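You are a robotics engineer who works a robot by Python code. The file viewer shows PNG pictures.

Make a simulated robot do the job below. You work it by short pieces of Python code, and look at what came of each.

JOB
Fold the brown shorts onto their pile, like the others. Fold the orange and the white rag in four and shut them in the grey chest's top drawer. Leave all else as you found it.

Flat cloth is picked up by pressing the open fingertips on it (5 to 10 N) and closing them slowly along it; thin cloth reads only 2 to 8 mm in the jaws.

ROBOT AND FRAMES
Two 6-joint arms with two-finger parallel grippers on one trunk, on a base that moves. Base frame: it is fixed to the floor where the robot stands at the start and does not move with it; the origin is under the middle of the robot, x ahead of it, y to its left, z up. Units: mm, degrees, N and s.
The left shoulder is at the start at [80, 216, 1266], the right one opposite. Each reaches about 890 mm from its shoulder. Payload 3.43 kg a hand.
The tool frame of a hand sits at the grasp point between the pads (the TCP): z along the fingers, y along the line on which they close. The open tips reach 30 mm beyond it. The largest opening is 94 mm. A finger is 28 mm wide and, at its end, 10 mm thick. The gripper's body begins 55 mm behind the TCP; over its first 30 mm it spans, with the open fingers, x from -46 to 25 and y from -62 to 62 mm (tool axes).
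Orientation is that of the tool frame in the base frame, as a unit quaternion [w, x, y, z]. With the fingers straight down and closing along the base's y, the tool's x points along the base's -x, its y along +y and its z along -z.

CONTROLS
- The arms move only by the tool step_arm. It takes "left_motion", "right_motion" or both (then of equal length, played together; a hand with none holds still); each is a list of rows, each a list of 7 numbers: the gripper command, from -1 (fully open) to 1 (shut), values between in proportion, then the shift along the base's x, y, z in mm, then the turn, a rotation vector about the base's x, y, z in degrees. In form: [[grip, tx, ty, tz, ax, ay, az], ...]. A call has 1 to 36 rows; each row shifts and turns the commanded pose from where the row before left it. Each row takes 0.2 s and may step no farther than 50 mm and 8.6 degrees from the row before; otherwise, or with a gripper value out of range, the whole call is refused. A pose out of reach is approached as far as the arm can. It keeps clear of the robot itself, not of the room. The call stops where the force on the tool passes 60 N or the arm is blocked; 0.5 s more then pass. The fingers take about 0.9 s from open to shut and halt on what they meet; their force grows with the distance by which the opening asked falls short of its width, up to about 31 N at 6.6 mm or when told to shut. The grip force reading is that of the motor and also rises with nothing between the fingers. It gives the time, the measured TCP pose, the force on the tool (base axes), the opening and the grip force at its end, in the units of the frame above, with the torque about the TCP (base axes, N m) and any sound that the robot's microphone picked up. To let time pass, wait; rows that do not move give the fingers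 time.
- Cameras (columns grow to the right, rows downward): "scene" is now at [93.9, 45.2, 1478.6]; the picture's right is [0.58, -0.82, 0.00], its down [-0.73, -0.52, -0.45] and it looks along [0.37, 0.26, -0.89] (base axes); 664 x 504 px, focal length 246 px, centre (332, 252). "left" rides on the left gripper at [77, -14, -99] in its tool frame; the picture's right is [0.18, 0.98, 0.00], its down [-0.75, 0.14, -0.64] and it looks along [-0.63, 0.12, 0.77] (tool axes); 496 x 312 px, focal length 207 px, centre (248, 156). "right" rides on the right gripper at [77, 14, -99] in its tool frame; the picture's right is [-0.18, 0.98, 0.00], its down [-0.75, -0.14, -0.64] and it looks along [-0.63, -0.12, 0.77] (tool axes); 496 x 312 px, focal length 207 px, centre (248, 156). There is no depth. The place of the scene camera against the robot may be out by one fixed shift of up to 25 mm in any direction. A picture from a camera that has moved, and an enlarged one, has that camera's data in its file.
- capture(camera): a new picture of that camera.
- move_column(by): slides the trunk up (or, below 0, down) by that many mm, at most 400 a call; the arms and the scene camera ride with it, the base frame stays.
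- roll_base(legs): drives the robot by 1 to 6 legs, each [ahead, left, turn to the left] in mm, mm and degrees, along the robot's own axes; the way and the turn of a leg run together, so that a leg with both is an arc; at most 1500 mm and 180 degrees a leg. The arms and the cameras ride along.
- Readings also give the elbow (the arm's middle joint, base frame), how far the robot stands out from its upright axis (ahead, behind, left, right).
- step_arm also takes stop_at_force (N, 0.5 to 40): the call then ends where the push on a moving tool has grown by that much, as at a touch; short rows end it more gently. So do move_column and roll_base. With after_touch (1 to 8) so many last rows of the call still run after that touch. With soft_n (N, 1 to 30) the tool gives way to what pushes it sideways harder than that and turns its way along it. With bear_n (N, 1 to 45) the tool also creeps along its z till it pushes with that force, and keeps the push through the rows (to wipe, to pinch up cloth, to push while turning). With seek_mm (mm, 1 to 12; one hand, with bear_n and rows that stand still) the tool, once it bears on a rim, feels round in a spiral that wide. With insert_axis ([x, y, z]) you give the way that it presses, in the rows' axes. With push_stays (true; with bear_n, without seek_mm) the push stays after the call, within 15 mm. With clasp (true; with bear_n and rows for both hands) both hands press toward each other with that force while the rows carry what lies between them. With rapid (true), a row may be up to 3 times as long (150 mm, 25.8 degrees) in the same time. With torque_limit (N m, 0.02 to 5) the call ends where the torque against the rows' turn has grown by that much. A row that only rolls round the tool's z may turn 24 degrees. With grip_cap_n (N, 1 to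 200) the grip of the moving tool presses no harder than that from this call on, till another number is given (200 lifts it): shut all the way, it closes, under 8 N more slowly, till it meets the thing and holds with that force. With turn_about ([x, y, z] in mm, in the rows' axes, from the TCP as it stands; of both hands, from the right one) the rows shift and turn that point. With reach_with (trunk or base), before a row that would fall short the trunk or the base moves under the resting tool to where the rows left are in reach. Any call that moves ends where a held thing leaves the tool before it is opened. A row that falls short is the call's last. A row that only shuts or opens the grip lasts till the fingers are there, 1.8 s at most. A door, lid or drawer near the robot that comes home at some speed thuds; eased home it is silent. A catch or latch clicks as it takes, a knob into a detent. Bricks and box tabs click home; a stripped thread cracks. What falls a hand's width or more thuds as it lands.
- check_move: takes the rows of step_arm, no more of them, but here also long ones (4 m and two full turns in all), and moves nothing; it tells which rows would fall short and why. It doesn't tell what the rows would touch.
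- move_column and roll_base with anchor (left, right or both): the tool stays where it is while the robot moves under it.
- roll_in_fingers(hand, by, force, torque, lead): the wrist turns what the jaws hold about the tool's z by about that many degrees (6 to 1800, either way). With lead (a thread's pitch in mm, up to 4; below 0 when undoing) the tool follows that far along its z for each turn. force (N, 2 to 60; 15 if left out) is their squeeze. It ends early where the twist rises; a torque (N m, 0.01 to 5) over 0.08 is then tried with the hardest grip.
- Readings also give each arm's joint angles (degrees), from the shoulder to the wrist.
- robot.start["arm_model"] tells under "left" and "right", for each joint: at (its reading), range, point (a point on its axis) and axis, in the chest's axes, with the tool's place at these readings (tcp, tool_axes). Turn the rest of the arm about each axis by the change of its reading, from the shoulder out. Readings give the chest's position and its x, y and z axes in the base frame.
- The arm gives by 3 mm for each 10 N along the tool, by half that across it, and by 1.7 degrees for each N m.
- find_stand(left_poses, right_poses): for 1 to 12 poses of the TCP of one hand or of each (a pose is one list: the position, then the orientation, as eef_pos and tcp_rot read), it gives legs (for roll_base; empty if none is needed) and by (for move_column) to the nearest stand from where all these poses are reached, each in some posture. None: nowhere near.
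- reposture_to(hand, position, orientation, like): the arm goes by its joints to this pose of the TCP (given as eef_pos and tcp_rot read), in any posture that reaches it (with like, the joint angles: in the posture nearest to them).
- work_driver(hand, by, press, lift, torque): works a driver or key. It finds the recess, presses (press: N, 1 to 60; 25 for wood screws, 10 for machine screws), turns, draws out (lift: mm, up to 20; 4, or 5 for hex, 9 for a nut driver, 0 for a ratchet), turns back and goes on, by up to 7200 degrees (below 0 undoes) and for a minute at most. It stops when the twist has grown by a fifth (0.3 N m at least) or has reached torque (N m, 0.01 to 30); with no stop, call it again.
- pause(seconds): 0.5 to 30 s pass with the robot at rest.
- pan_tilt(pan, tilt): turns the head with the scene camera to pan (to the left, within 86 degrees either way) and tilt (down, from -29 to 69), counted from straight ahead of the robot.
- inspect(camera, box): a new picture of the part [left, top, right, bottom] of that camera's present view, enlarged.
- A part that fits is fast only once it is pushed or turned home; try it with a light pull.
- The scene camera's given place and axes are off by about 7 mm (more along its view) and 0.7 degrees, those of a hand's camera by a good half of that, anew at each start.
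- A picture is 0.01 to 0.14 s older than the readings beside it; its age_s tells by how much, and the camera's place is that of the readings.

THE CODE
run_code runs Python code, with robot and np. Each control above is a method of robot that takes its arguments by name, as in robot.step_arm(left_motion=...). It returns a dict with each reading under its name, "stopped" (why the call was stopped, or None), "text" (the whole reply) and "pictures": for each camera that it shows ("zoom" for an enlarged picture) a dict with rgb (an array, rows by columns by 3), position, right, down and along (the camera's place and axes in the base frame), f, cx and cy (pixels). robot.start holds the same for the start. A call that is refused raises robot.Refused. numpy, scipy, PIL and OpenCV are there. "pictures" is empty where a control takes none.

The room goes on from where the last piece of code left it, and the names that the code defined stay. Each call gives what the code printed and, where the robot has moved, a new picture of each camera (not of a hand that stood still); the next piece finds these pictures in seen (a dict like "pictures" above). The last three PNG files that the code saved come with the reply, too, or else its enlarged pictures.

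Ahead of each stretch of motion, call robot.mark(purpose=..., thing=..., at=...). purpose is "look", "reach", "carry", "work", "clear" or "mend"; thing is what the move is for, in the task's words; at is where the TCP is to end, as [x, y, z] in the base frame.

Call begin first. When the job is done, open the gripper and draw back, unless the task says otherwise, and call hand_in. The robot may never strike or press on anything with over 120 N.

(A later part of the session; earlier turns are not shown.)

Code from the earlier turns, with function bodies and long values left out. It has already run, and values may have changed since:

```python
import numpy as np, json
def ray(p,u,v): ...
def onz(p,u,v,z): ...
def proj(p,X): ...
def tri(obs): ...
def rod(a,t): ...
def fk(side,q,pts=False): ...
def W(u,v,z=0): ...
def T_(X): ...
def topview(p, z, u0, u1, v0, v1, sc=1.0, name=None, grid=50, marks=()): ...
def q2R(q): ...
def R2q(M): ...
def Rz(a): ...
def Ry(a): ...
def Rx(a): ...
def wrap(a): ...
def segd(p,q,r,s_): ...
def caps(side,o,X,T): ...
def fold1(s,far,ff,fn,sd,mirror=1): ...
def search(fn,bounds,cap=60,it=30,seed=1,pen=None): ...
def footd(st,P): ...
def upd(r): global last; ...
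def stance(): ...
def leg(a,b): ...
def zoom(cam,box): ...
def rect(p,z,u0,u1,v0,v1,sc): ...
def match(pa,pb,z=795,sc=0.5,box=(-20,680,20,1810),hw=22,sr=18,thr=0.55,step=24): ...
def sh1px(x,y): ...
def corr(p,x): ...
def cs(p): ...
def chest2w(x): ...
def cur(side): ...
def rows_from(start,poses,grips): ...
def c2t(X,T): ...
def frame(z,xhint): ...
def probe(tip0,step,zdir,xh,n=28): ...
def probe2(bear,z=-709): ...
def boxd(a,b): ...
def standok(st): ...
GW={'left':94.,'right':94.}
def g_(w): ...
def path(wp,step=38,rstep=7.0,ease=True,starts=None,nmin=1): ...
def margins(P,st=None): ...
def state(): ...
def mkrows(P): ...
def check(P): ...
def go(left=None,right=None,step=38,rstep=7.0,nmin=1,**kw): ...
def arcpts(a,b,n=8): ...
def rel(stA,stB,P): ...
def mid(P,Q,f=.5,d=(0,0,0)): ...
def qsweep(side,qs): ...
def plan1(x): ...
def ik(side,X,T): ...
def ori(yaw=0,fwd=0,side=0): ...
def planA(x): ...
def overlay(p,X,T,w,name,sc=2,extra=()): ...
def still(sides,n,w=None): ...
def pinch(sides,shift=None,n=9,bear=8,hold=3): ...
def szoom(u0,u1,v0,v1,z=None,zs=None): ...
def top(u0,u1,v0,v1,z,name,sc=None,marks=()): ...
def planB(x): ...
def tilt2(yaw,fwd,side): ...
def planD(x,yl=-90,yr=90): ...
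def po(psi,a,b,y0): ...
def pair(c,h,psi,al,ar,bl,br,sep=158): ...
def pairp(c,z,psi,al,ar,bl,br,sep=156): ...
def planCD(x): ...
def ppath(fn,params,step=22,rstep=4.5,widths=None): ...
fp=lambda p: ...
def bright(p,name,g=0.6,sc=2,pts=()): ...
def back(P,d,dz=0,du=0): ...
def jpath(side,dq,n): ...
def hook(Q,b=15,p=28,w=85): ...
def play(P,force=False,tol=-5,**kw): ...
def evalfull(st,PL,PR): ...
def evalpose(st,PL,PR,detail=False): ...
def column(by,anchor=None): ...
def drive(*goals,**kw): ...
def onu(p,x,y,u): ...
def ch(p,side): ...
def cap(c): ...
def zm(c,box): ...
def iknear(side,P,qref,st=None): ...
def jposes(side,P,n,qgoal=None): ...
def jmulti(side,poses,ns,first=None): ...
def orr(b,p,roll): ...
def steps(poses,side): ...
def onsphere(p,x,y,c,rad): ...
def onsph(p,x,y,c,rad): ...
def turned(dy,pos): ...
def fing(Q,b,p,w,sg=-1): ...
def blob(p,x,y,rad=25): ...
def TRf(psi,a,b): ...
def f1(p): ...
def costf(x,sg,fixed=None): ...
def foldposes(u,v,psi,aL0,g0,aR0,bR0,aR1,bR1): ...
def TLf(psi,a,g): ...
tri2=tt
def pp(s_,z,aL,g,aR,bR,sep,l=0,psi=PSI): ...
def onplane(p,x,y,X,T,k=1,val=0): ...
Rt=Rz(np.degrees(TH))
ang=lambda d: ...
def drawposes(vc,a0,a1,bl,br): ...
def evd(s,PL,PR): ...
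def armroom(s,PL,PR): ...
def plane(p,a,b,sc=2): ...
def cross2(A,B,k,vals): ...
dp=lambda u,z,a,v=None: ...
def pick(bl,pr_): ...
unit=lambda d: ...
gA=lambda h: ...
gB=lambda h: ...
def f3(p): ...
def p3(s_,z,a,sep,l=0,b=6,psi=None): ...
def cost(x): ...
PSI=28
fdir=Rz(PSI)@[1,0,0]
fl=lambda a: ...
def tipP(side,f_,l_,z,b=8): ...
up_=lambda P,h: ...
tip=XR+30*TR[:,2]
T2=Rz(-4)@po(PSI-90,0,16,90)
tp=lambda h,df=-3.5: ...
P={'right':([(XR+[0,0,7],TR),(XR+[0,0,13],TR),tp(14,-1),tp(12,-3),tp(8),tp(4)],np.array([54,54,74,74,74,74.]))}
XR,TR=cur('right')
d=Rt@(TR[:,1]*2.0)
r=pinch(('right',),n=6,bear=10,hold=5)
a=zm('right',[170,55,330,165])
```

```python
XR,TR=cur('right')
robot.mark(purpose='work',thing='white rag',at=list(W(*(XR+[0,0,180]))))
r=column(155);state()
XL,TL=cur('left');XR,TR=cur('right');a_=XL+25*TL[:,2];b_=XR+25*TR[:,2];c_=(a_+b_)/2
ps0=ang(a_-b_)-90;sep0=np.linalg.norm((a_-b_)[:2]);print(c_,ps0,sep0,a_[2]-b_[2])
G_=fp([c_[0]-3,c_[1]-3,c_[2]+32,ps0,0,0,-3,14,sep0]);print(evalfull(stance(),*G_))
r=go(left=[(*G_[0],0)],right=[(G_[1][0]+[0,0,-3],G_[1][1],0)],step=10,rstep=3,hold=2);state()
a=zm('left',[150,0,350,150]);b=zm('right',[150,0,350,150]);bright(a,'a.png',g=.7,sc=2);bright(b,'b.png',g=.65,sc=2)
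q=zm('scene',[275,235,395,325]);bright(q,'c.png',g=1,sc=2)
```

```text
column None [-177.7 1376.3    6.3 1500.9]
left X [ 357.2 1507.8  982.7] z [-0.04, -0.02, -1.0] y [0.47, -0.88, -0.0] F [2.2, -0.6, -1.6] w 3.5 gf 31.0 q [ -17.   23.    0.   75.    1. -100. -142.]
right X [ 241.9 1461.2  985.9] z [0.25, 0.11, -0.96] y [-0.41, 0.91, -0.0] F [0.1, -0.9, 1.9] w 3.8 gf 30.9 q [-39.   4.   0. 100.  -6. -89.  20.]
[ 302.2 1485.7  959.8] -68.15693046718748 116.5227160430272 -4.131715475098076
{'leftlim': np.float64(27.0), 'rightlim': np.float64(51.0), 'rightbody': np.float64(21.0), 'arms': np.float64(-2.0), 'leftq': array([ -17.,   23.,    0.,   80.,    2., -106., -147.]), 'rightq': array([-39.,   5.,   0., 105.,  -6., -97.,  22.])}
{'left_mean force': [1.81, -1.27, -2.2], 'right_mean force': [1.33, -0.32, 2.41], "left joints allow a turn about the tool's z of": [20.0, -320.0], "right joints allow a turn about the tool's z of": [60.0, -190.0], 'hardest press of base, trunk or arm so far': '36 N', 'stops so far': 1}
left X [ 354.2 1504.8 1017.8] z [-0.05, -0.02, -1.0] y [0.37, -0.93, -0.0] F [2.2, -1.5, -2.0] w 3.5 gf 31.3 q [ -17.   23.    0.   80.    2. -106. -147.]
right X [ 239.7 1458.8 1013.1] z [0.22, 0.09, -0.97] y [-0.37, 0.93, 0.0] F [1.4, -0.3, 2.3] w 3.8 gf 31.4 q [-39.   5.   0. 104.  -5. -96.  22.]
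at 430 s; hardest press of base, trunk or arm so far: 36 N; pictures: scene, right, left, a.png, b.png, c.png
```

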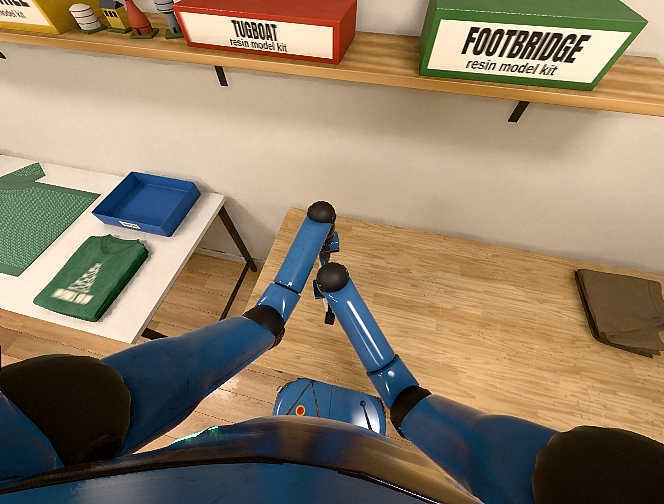

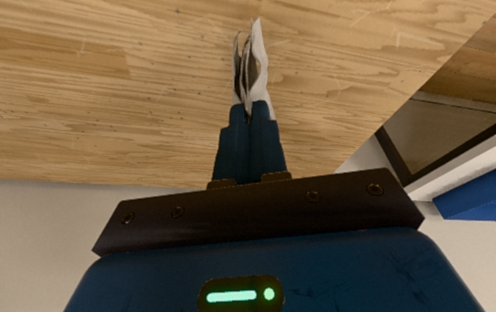

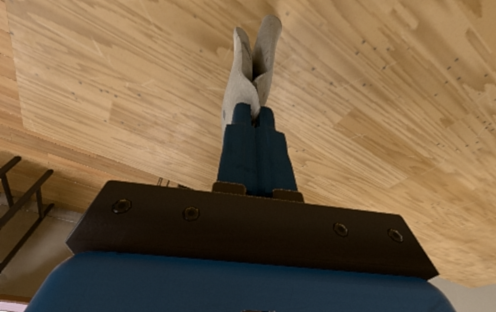

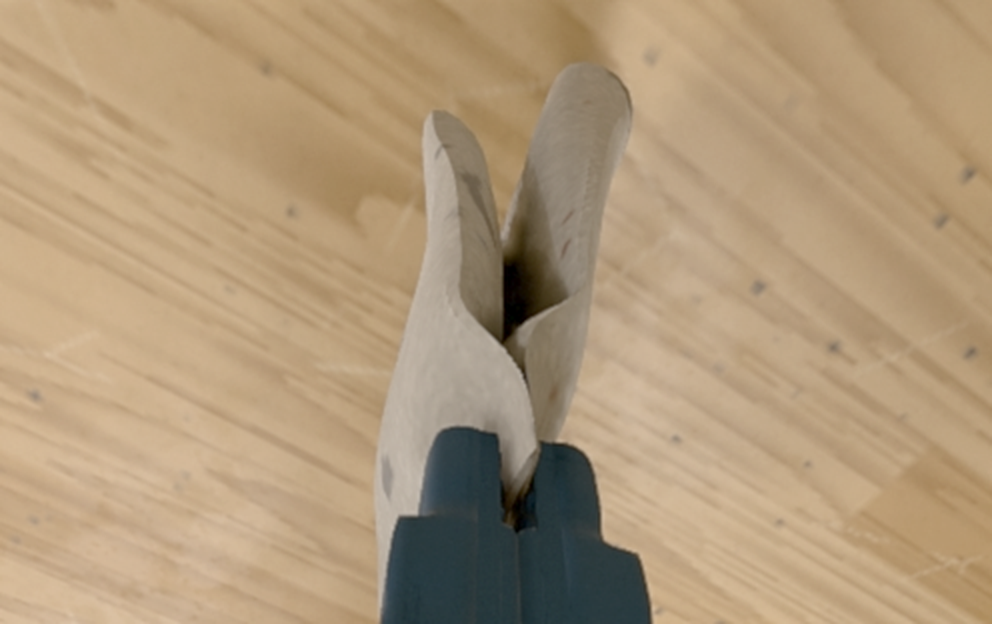

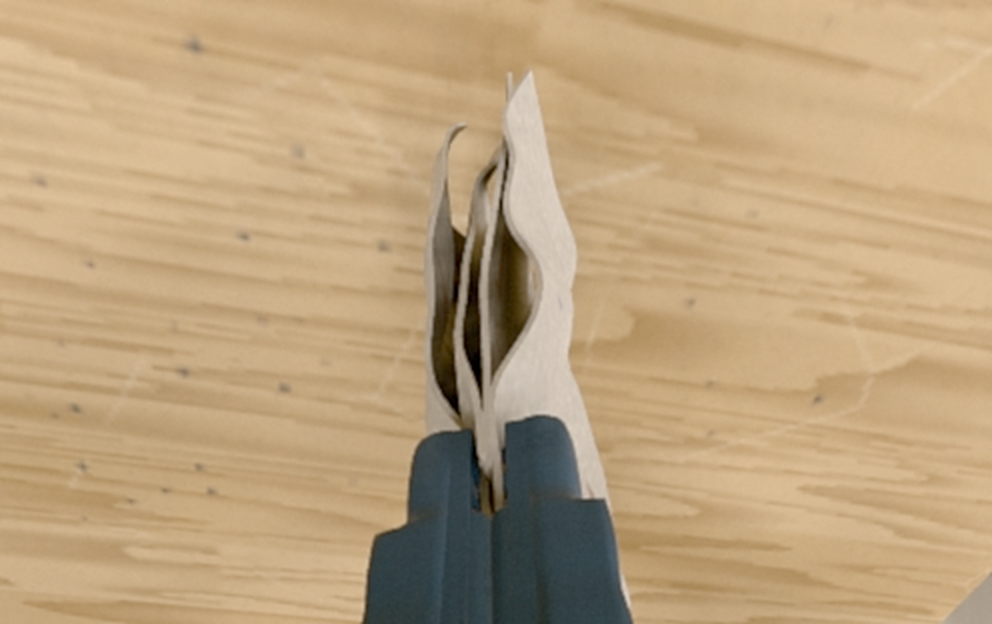

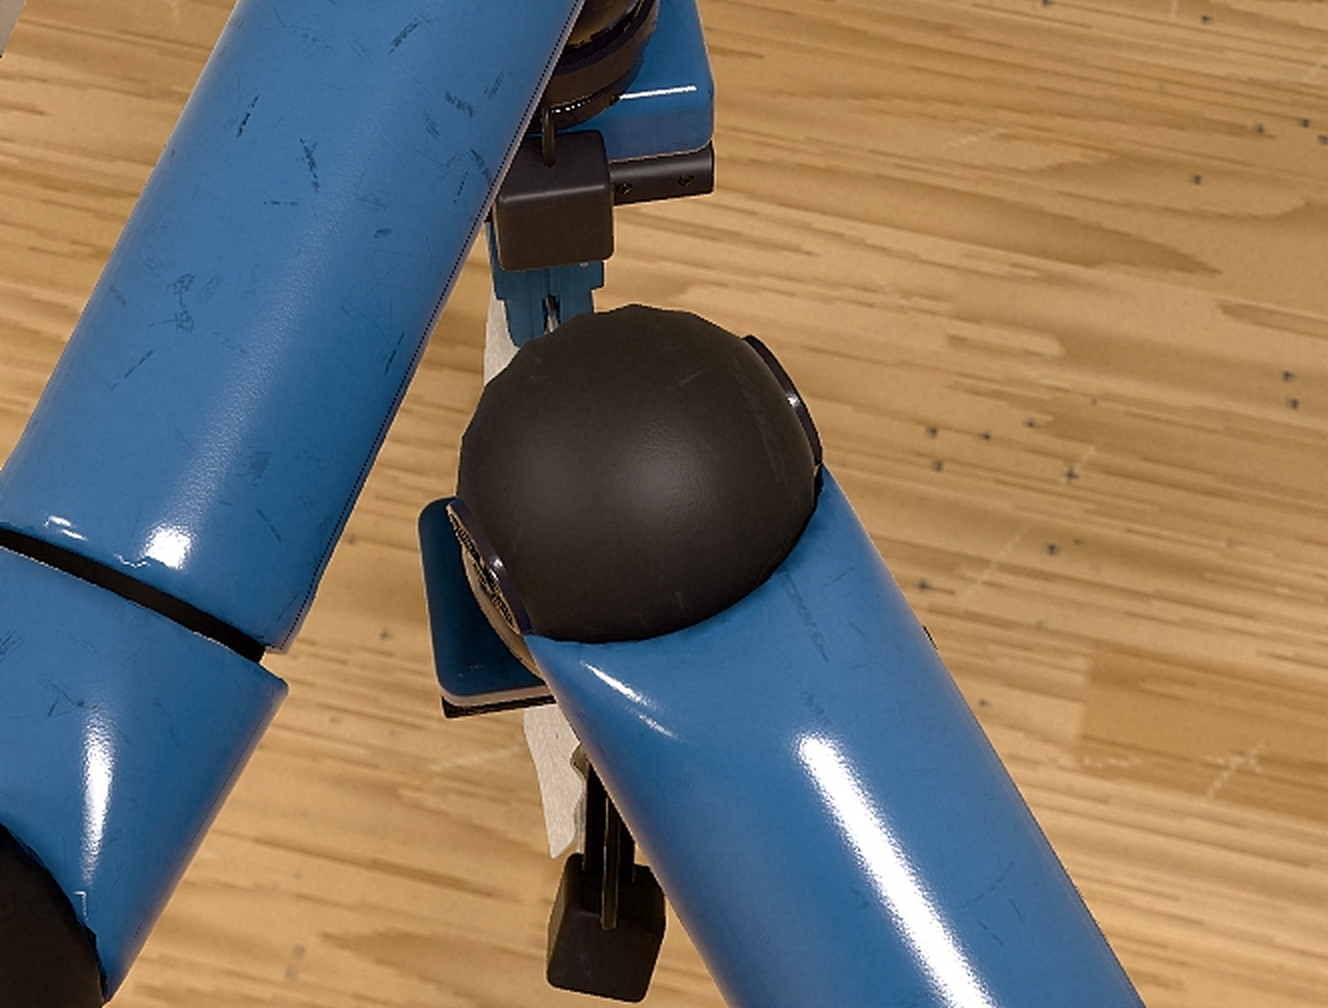

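```python
XL,TL=cur('left');XR,TR=cur('right');a_=XL+25*TL[:,2];b_=XR+25*TR[:,2];c_=(a_+b_)/2
e_=unit(a_-b_);sep0=np.linalg.norm((a_-b_)[:2]);ps0=ang(a_-b_)-90
for z in (840,860): print(z,'left',[round((T_(onz(a,x/2,y/2,z))-a_)@e_) for x,y in((435,112),(590,63))],'right',[round((T_(onz(b,x/2,y/2,z))-b_)@e_) for x,y in((530,72),(510,73),(465,125),(500,145))])
o_=tri([(b,530/2,72/2),(q,556/2,857/2)]);X_=T_(o_[0]);print(X_,(X_-b_)@e_,o_[1])
st=stance();Rb=Rz(st[2])
def rp(ah,lf): return (np.r_[st[:2],0]+Rb@[ah,lf,0])[:2]
zc=c_[2]+8
p0=[c_[0],c_[1],c_[2],ps0,0,0,-3,14,sep0];p1=[*rp(400,30),zc,-30,4,4,-4,13,sep0];p2=[*rp(290,0),zc,st[2],10,10,-4,13,sep0]
P=ppath(fp,[p0,p1,p2],step=20,rstep=4.5);print(len(P['left'][0]),margins(P),p2)
```

```text
840 left [27, 45] right [-9, -10, 0, 7]
860 left [31, 48] right [-16, -17, -8, -1]
[ 253.5 1488.   758.7] 17.709887488869448 [array([ 3.7, -7.1]), array([ 3.5, -5.6])]
18 [(4, 'arms'), (14, 'arms'), (20, 'leftlim'), (18, 'leftlim'), (16, 'leftlim'), (15, 'leftlim'), (15, 'leftlim'), (15, 'leftlim'), (16, 'leftlim'), (18, 'leftlim'), (20, 'leftlim'), (23, 'leftlim'), (26, 'leftlim'), (29, 'rightbody'), (30, 'rightbody'), (28, 'leftbody'), (24, 'leftbody'), (20, 'leftbody')] [np.float64(110.66215869719193), np.float64(1408.128569744794), np.float64(998.8373588624111), np.float64(6.329079057791495), 10, 10, -4, 13, np.float64(116.02926335566718)]
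at 430 s; hardest press of base, trunk or arm so far: 36 N; pictures: none, as the robot has not moved
```

```python
p2=[*rp(280,0),zc,st[2],10,10,-4,13,sep0]
P=ppath(fp,[p0,p1,p2],step=20,rstep=4.5);print(margins(P)[-3:])
robot.mark(purpose='carry',thing='white rag',at=list(W(-352,295,808)))
r=play(P)
r=drive((-600,880,0),(-634,338,0))
r=upd(robot.pan_tilt(pan=0,tilt=66));state()
D1=zm('scene',[262,215,412,335]);bright(D1,'a.png',g=1,sc=2)
```

```text
[(28, 'rightbody'), (22, 'leftbody'), (19, 'leftbody')]
{"left joints allow a turn about the tool's z of": [120.0, -220.0], "right joints allow a turn about the tool's z of": [220.0, -110.0], 'hardest press of base, trunk or arm so far': '36 N', 'stops so far': 1}
legs [[-449. -472.   -6.]
 [ -34. -542.    0.]] stopped None stance [-641.6  346.6   -0.5 1500.9] [-241.0, 289.3, 6.5] [-244.7, 290.3, 1500.9] [320.0, 410.0, 360.0, 370.0]
left X [-365.   405.2 1023.6] z [0.17, -0.07, -0.98] y [0.98, -0.01, 0.17] F [1.6, -0.4, -0.4] w 3.5 gf 31.1 q [ -41.  -21.    0.  132.   -4. -100.  -50.]
right X [-366.2  281.6 1023. ] z [0.17, 0.22, -0.96] y [-0.98, 0.01, -0.18] F [-1.1, 0.4, 1.0] w 3.8 gf 31.0 q [-33. -25.   0. 133.   5. -92. -57.]
at 445 s; hardest press of base, trunk or arm so far: 36 N; pictures: scene, right, left, a.png
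```

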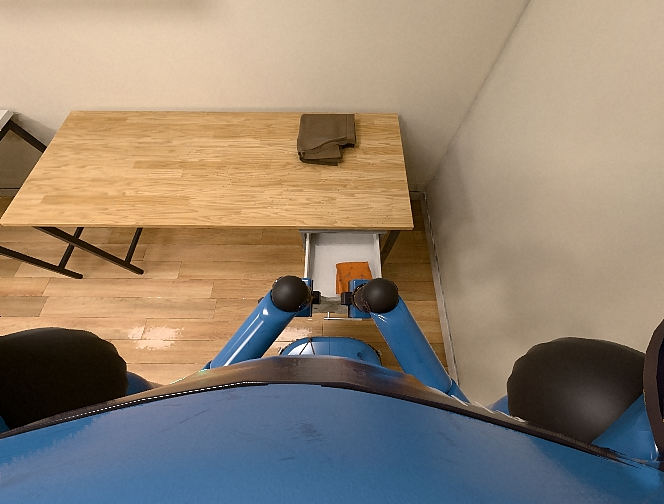

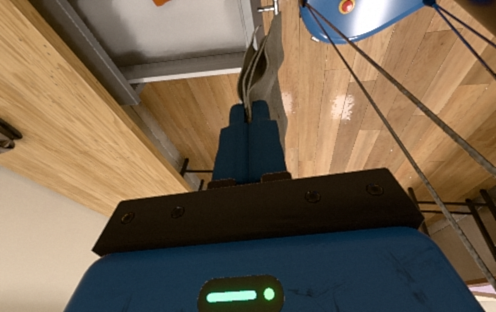

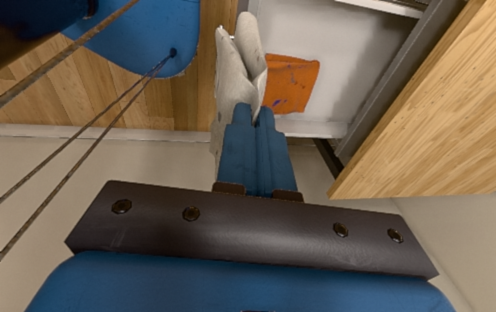

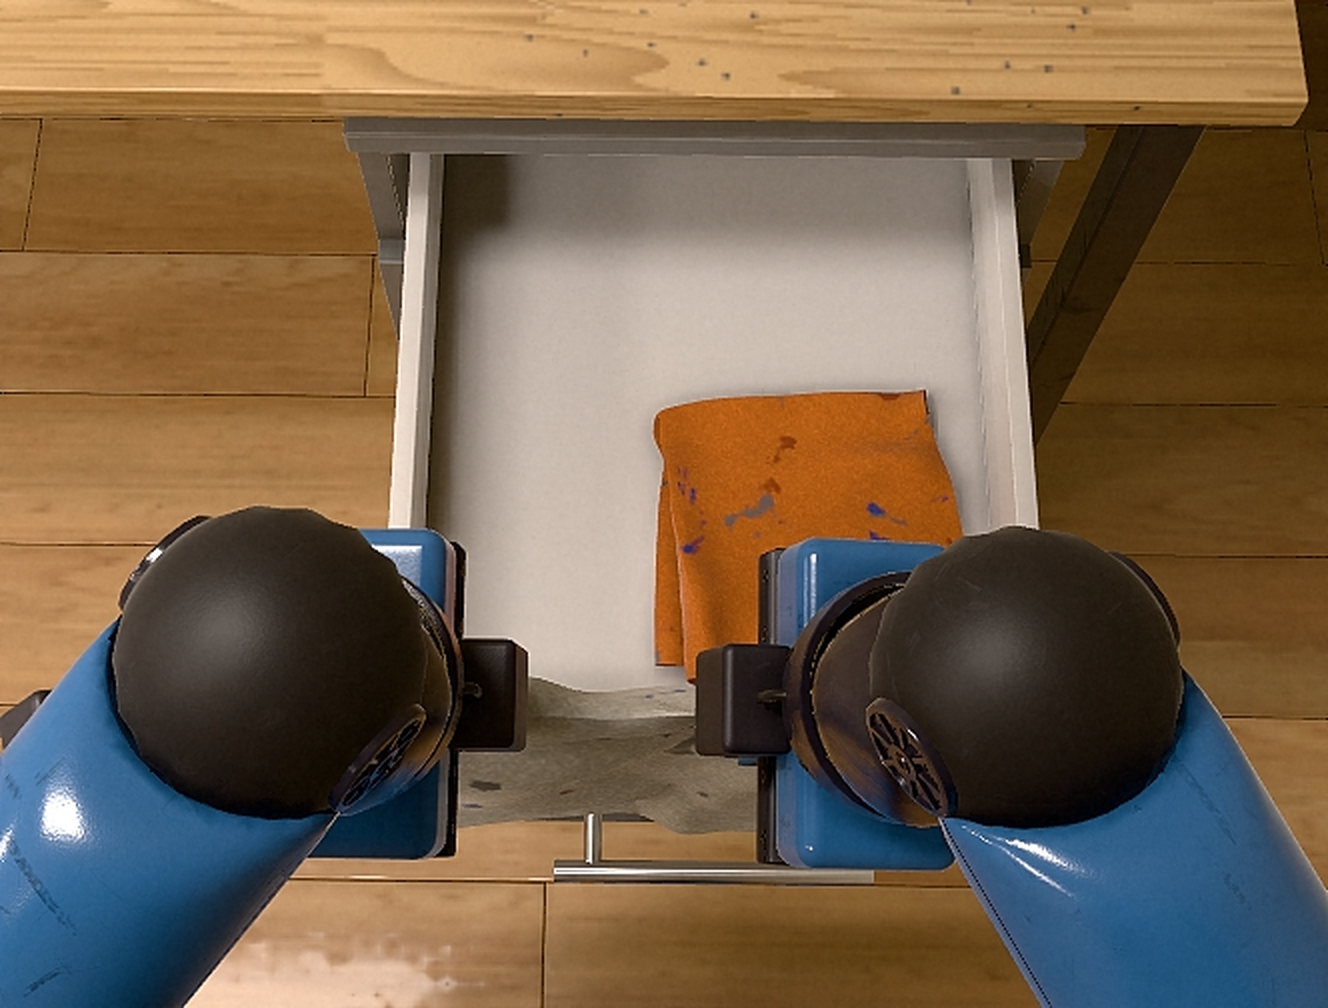

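```python
r=column(-228);state()
D2=zm('scene',[255,175,425,325]);bright(D2,'a.png',g=1,sc=2)
pl=cap('left');pr=cap('right');bright(pl,'b.png',g=.8,sc=2);bright(pr,'c.png',g=.7,sc=2)
```

```text
column None [-641.3  347.8   -0.5 1272.6]
left X [-365.1  404.8  796.5] z [0.17, -0.07, -0.98] y [0.98, -0.01, 0.17] F [1.7, -0.9, -0.6] w 3.5 gf 31.1 q [ -42.  -21.    0.  132.   -4. -100.  -50.]
right X [-365.6  281.8  795.6] z [0.17, 0.22, -0.96] y [-0.98, 0.01, -0.18] F [0.4, 0.4, 1.4] w 3.8 gf 31.1 q [-33. -25.   0. 133.   5. -92. -57.]
at 448 s; hardest press of base, trunk or arm so far: 36 N; pictures: scene, right, left, a.png, b.png, c.png
```

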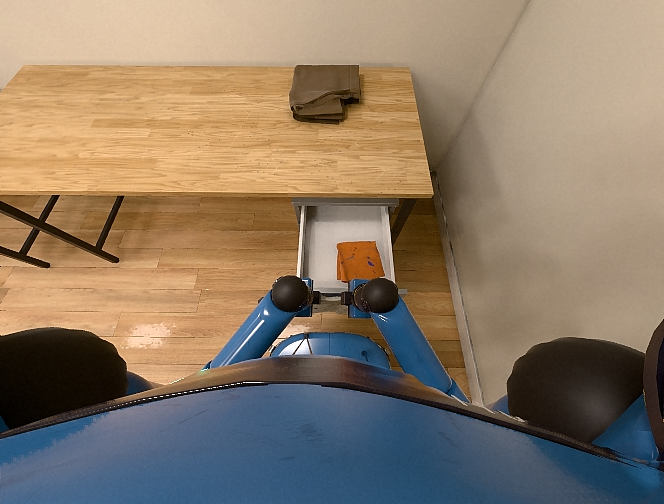

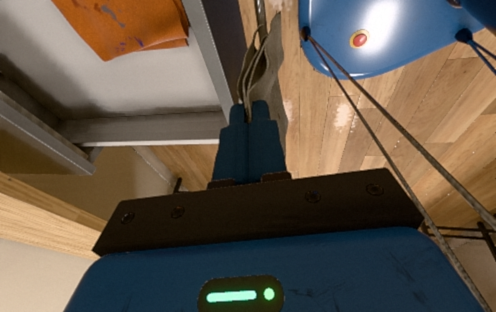

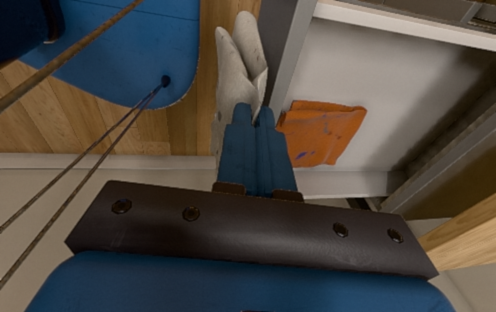

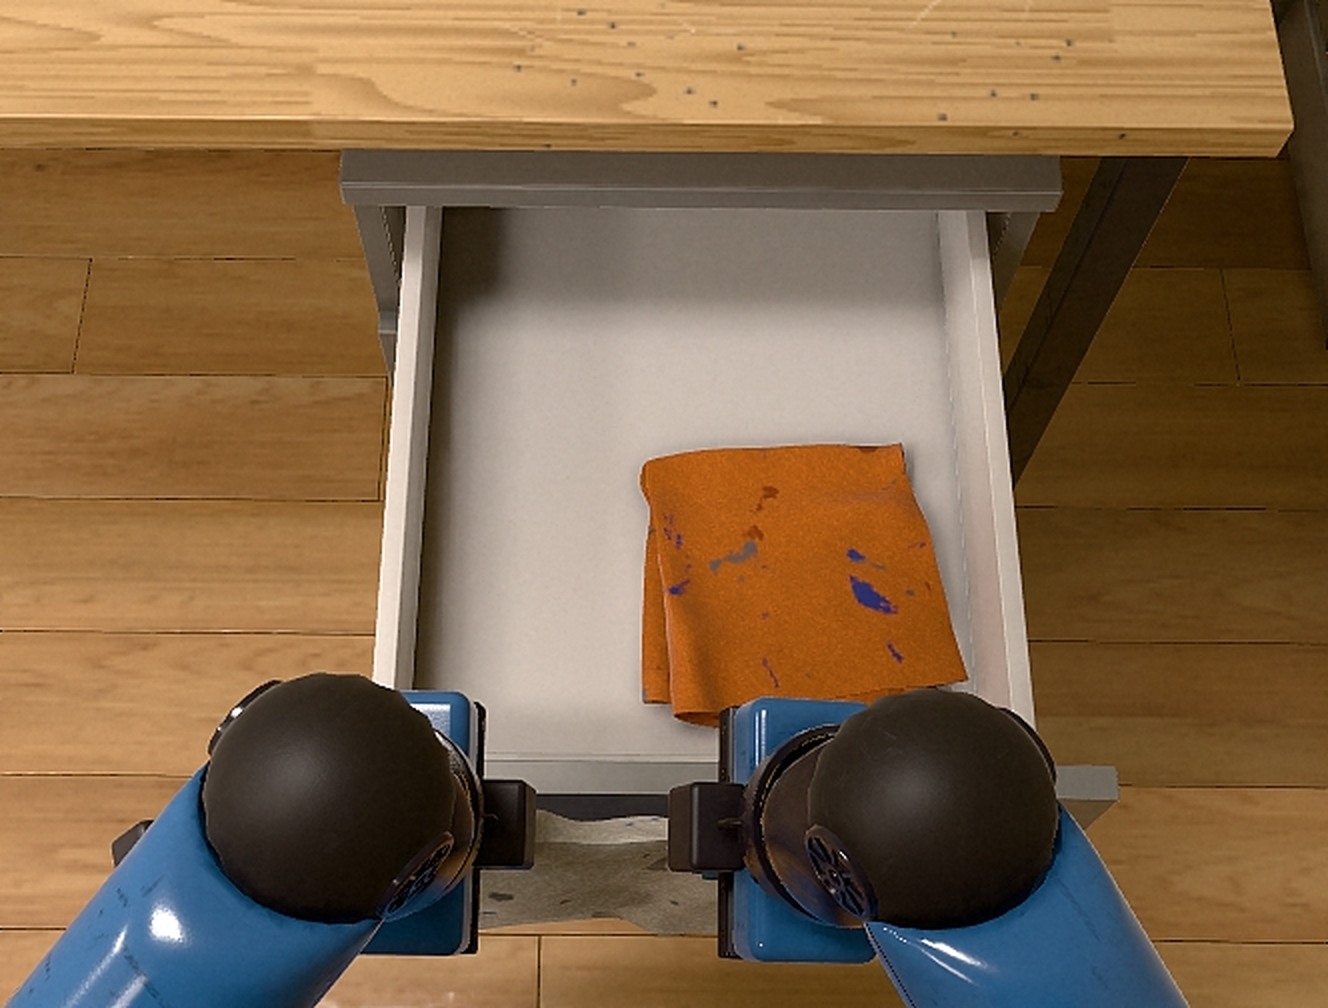

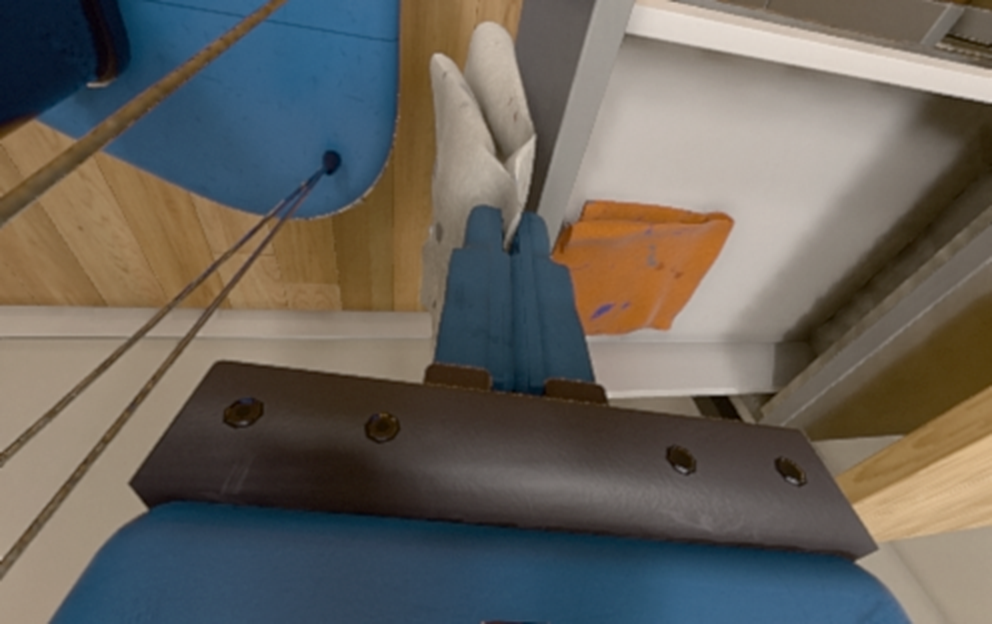

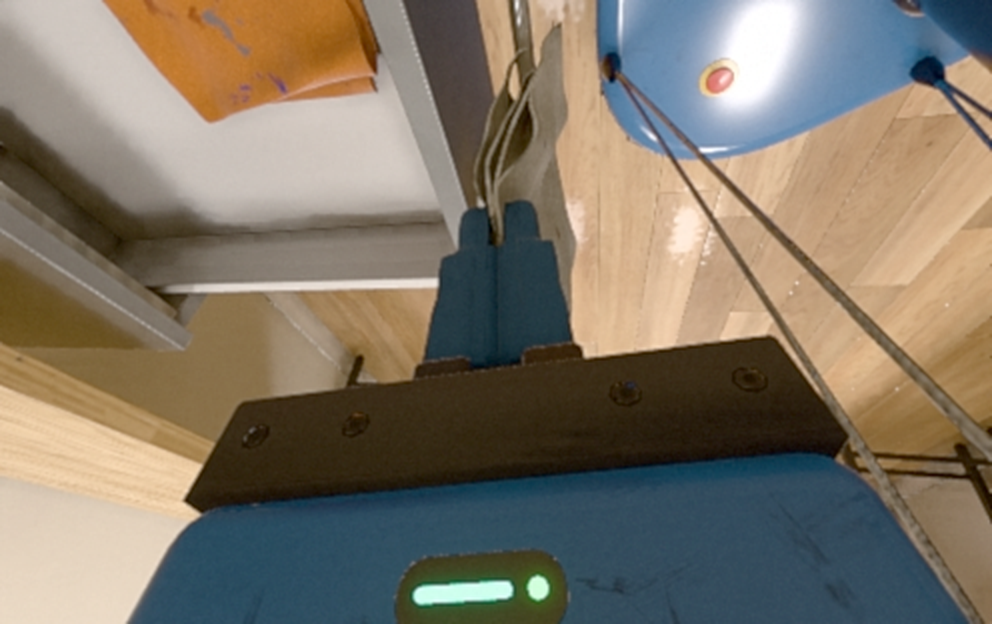

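```python
print('tube',[np.round(T_(onz(pl,490/2,22/2,z))) for z in (625,640,655)],'wall in',[np.round(T_(onz(pl,x/2,y/2,640))) for x,y in((630,35),(990,103))])
print('scene wall in',[np.round(T_(onz(D2,x/2,y/2,640))) for x,y in((424,207),(398,680))],'orange',[np.round(T_(onz(D2,x/2,y/2,568))) for x,y in((641,475),(643,702))])
print('panel',[np.round(T_(onz(D2,x/2,y/2,677))) for x,y in((600,755),(600,763),(600,795))])
XL,TL=cur('left');XR,TR=cur('right');a_=XL+25*TL[:,2];b_=XR+25*TR[:,2];c_=(a_+b_)/2;print(a_,b_)
dp=lambda u,z,a,v:[u,v,z,0,a,a,-4,13,sep0]
for p in (dp(-135,610,0,343),dp(-108,592,0,343)): print(evalfull(stance(),*fp(p)))
```

```text
tube [array([-350.,  446.,  625.]), array([-353.,  448.,  640.]), array([-356.,  450.,  655.])] wall in [array([-277.,  454.,  640.]), array([  2., 454., 640.])]
scene wall in [array([ 57., 461., 640.]), array([-249.,  458.,  640.])] orange [array([-91., 325., 568.]), array([-238.,  324.,  568.])]
panel [array([-301.,  347.,  677.]), array([-305.,  347.,  677.]), array([-321.,  347.,  677.])]
[-360.8  403.   771.9] [-361.3  287.4  771.6]
{'arms': np.float64(46.0), 'leftq': array([-18.,  18.,   0.,  61.,   4., -77., -72.]), 'rightq': array([-14.,  16.,   0.,  62.,  13., -76., -80.])}
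{'leftlim': np.float64(29.0), 'lefttable': np.float64(55.0), 'rightlim': np.float64(31.0), 'righttable': np.float64(54.0), 'arms': np.float64(46.0), 'leftq': array([-17.,  25.,   0.,  46.,   4., -70., -73.]), 'rightq': array([-13.,  23.,   0.,  47.,  14., -69., -82.])}
at 448 s; hardest press of base, trunk or arm so far: 36 N; pictures: none, as the robot has not moved
```

```python
dp=lambda u,z,a,v,ps=5:[u,v,z,ps,a,a,-4,13,sep0]
prm=[dp(c_[0],c_[2],10,c_[1],-.3),dp(-298,745,7,351,4),dp(-234,700,4,353),dp(-182,640,1,353),dp(-140,612,0,353)]
P=ppath(fp,prm,step=15);print(len(P['left'][0]),margins(P))
robot.mark(purpose='carry',thing='white rag',at=list(W(-103,290,618)))
r=play(P,hold=1);state()
D2=zm('scene',[270,215,400,315]);bright(D2,'a.png',g=1,sc=2)
pl=cap('left');pr=cap('right');bright(pl,'b.png',g=.7,sc=3);bright(pr,'c.png',g=.6,sc=3)
```

```text
21 [(20, 'leftbody'), (23, 'leftbody'), (27, 'leftbody'), (27, 'leftbody'), (29, 'leftbody'), (33, 'leftbody'), (32, 'leftbody'), (33, 'leftbody'), (36, 'leftbody'), (35, 'leftbody'), (36, 'leftbody'), (38, 'leftbody'), (38, 'leftbody'), (38, 'leftbody'), (39, 'leftbody'), (42, 'leftbody'), (46, 'arms'), (46, 'arms'), (46, 'arms'), (46, 'arms'), (46, 'arms')]
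{"left joints allow a turn about the tool's z of": [100.0, -240.0], "right joints allow a turn about the tool's z of": [250.0, -80.0], 'hardest press of base, trunk or arm so far': '36 N', 'stops so far': 1}
left X [-145.   412.8  636.3] z [0.01, -0.07, -1.0] y [1.0, 0.09, 0.0] F [1.3, -0.5, 0.4] w 3.5 gf 30.4 q [-18.  15.   0.  66.   4. -78. -67.]
right X [-134.9  289.3  635.9] z [-0.01, 0.23, -0.97] y [-1.0, -0.08, -0.01] F [-1.6, 0.2, 1.3] w 3.8 gf 31.0 q [-15.  17.   0.  61.  13. -76. -84.]
at 453 s; hardest press of base, trunk or arm so far: 36 N; pictures: scene, right, left, a.png, b.png, c.png
```

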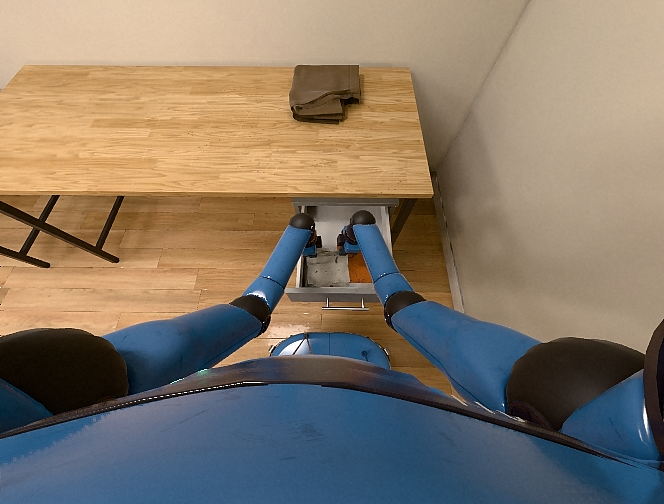

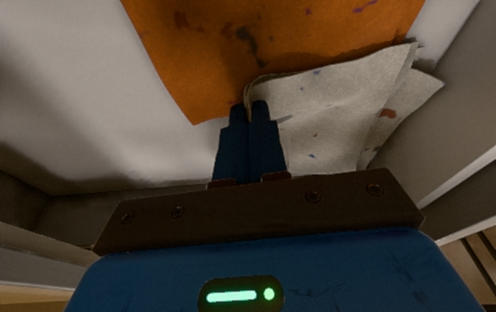

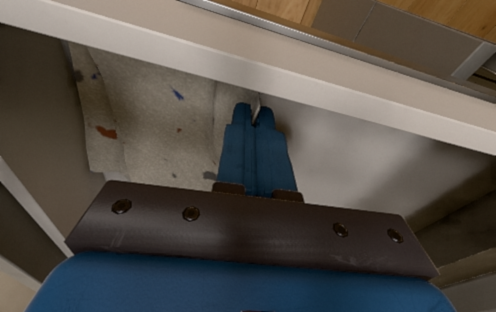

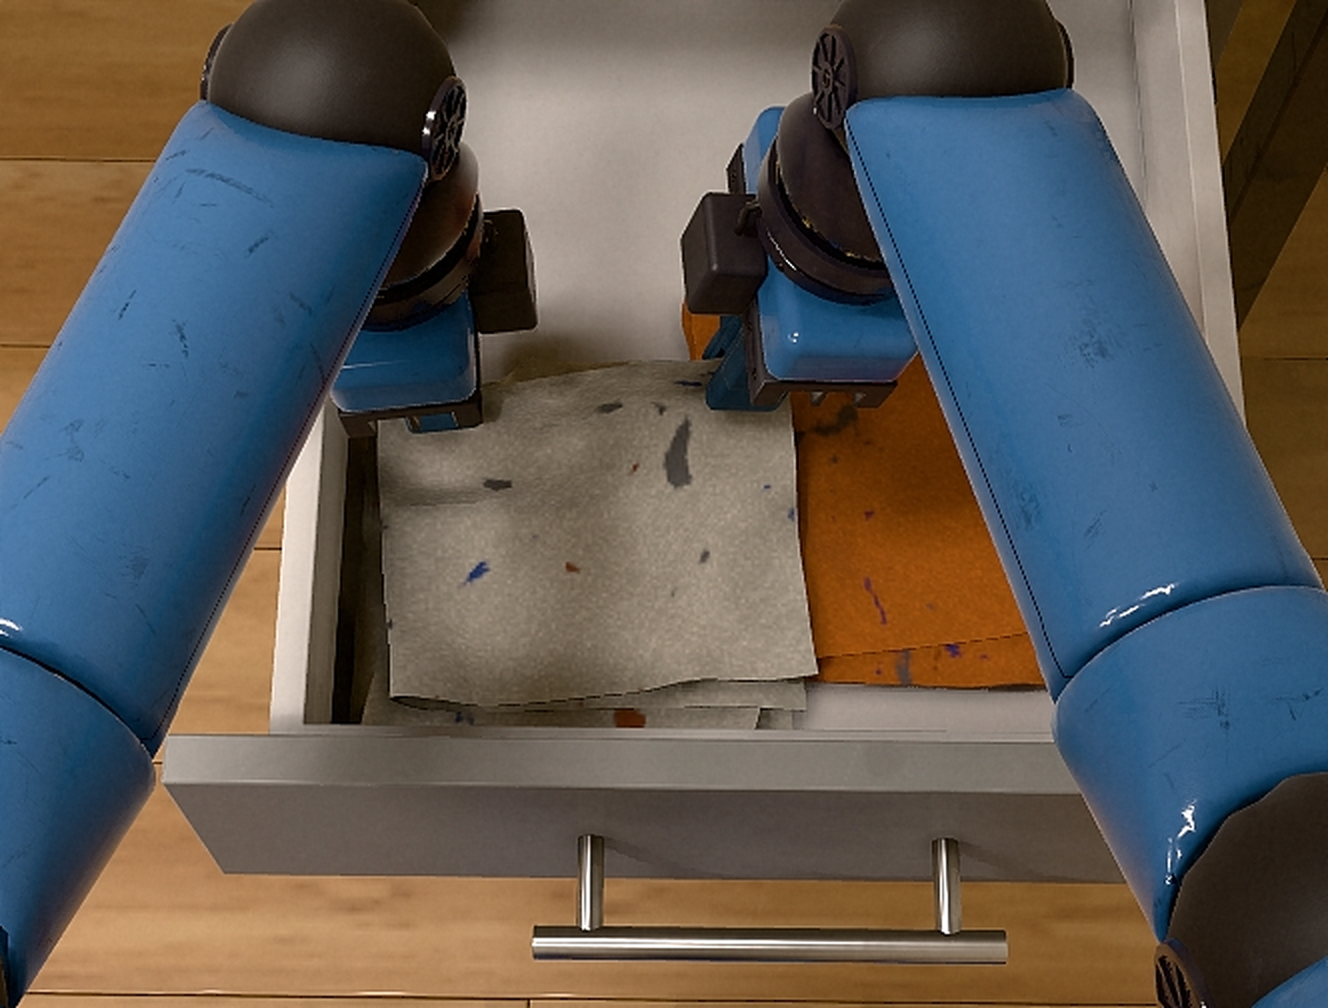

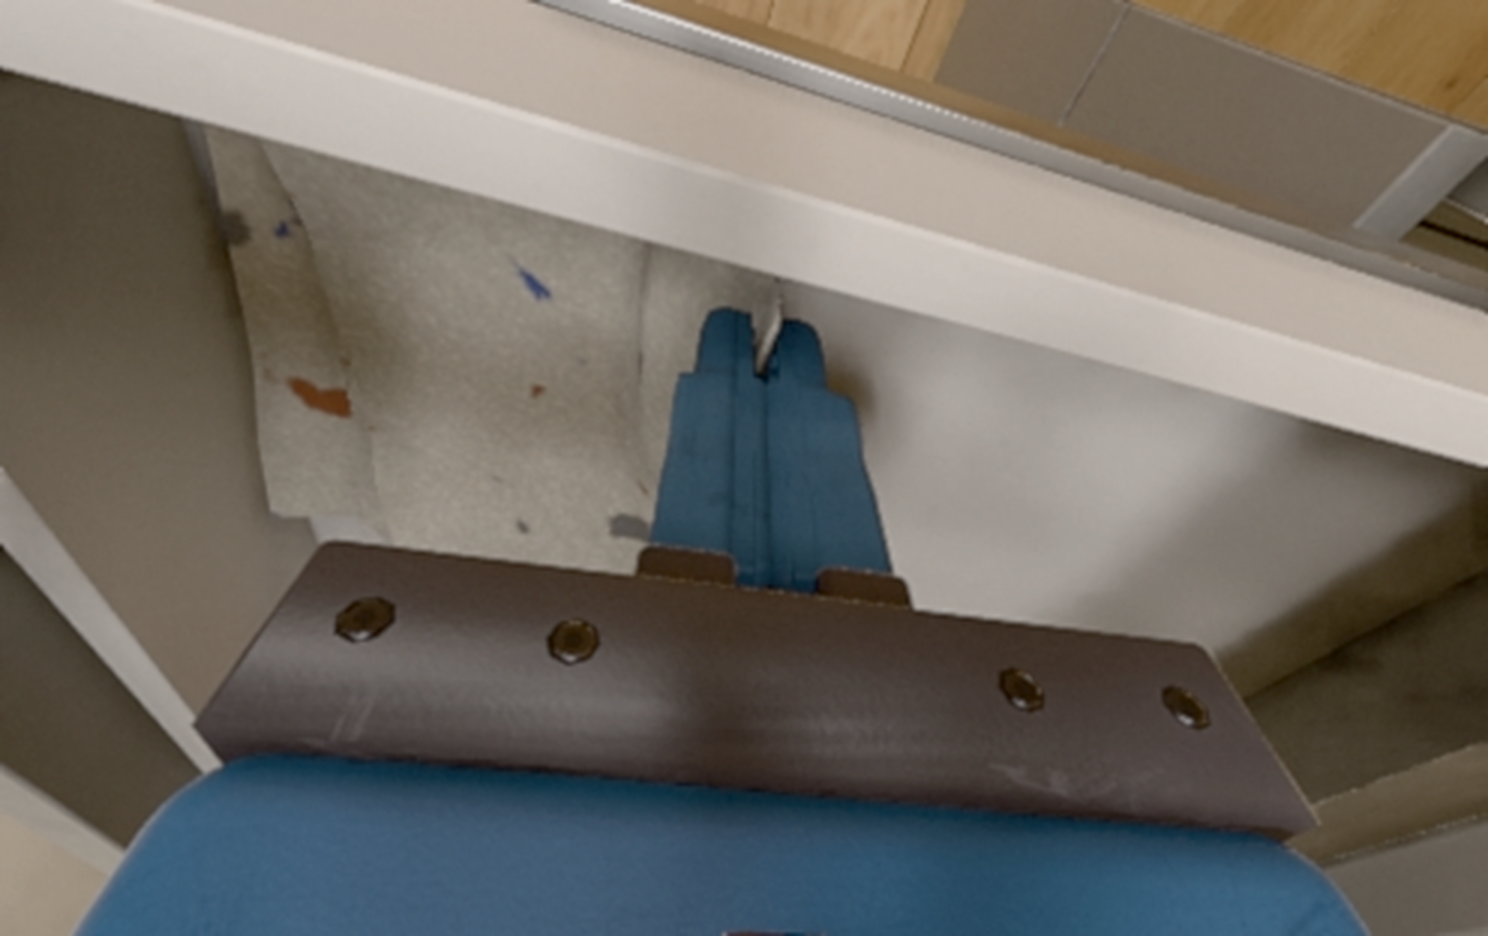

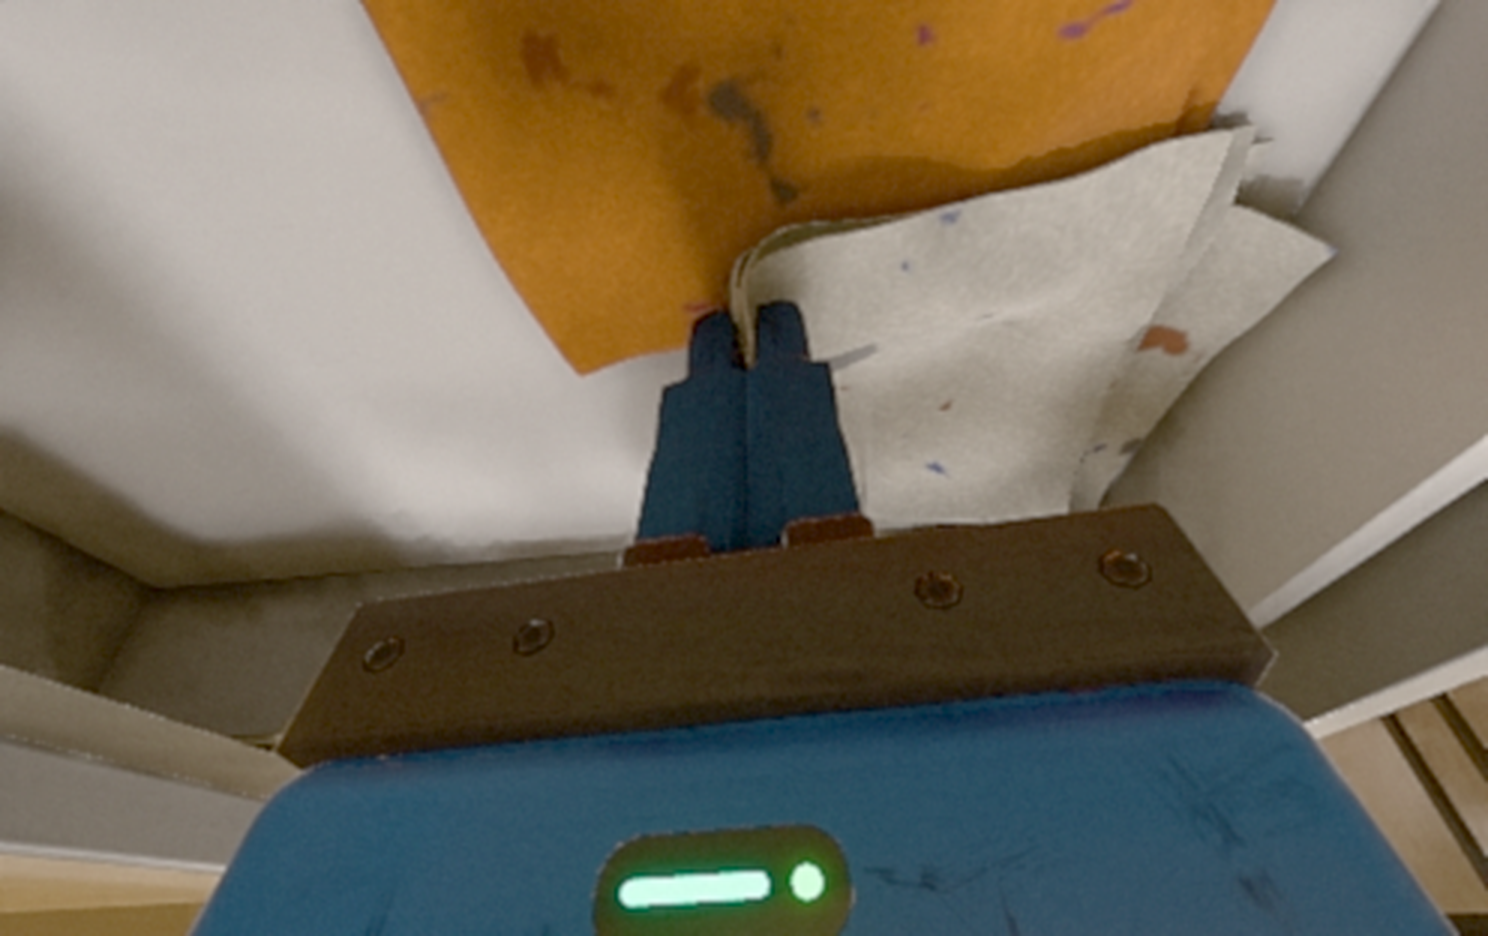

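```python
a=zm('right',[360,20,480,130]);bright(a,'a.png',g=.55,sc=2)
b=zm('scene',[298,268,362,296]);bright(b,'b.png',g=.8,sc=2)
c=zm('left',[50,30,170,190]);bright(c,'c.png',g=.55,sc=2)
for x,y in ((1235,130),(1255,128),(1268,143),(1335,252)): print([np.round(T_(onz(pr,x/3,y/3,z))).tolist() for z in (565,580,595)])
print([np.round(T_(onz(D2,x/2,y/2,z))).tolist() for x,y,z in ((818,675,590),(803,682,585),(806,708,570),(758,708,570),(392,697,580),(550,700,572),(360,722,562))])
print('red',tri2([(pr,1165/3,340/3),(pl,322/3,397/3)]),'corner',tri2([(pr,1335/3,252/3),(pl,270/3,513/3)]))
```

```text
[[-256.0, 275.0, 565.0], [-245.0, 267.0, 580.0], [-233.0, 259.0, 595.0]]
[[-261.0, 275.0, 565.0], [-249.0, 267.0, 580.0], [-237.0, 259.0, 595.0]]
[[-266.0, 279.0, 565.0], [-254.0, 271.0, 580.0], [-241.0, 262.0, 595.0]]
[[-305.0, 315.0, 565.0], [-288.0, 303.0, 580.0], [-272.0, 291.0, 595.0]]
[[-254.0, 273.0, 590.0], [-255.0, 278.0, 585.0], [-261.0, 276.0, 570.0], [-261.0, 295.0, 570.0], [-261.0, 435.0, 580.0], [-259.0, 375.0, 572.0], [-266.0, 449.0, 562.0]]
red (array([-267.,  339.,  571.]), [[2.4, 0.5], [2.4, -0.6]]) corner (array([-283.,  297.,  588.]), [[3.6, 0.8], [2.4, -1.0]])
at 453 s; hardest press of base, trunk or arm so far: 36 N; pictures: a.png, b.png, c.png
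```

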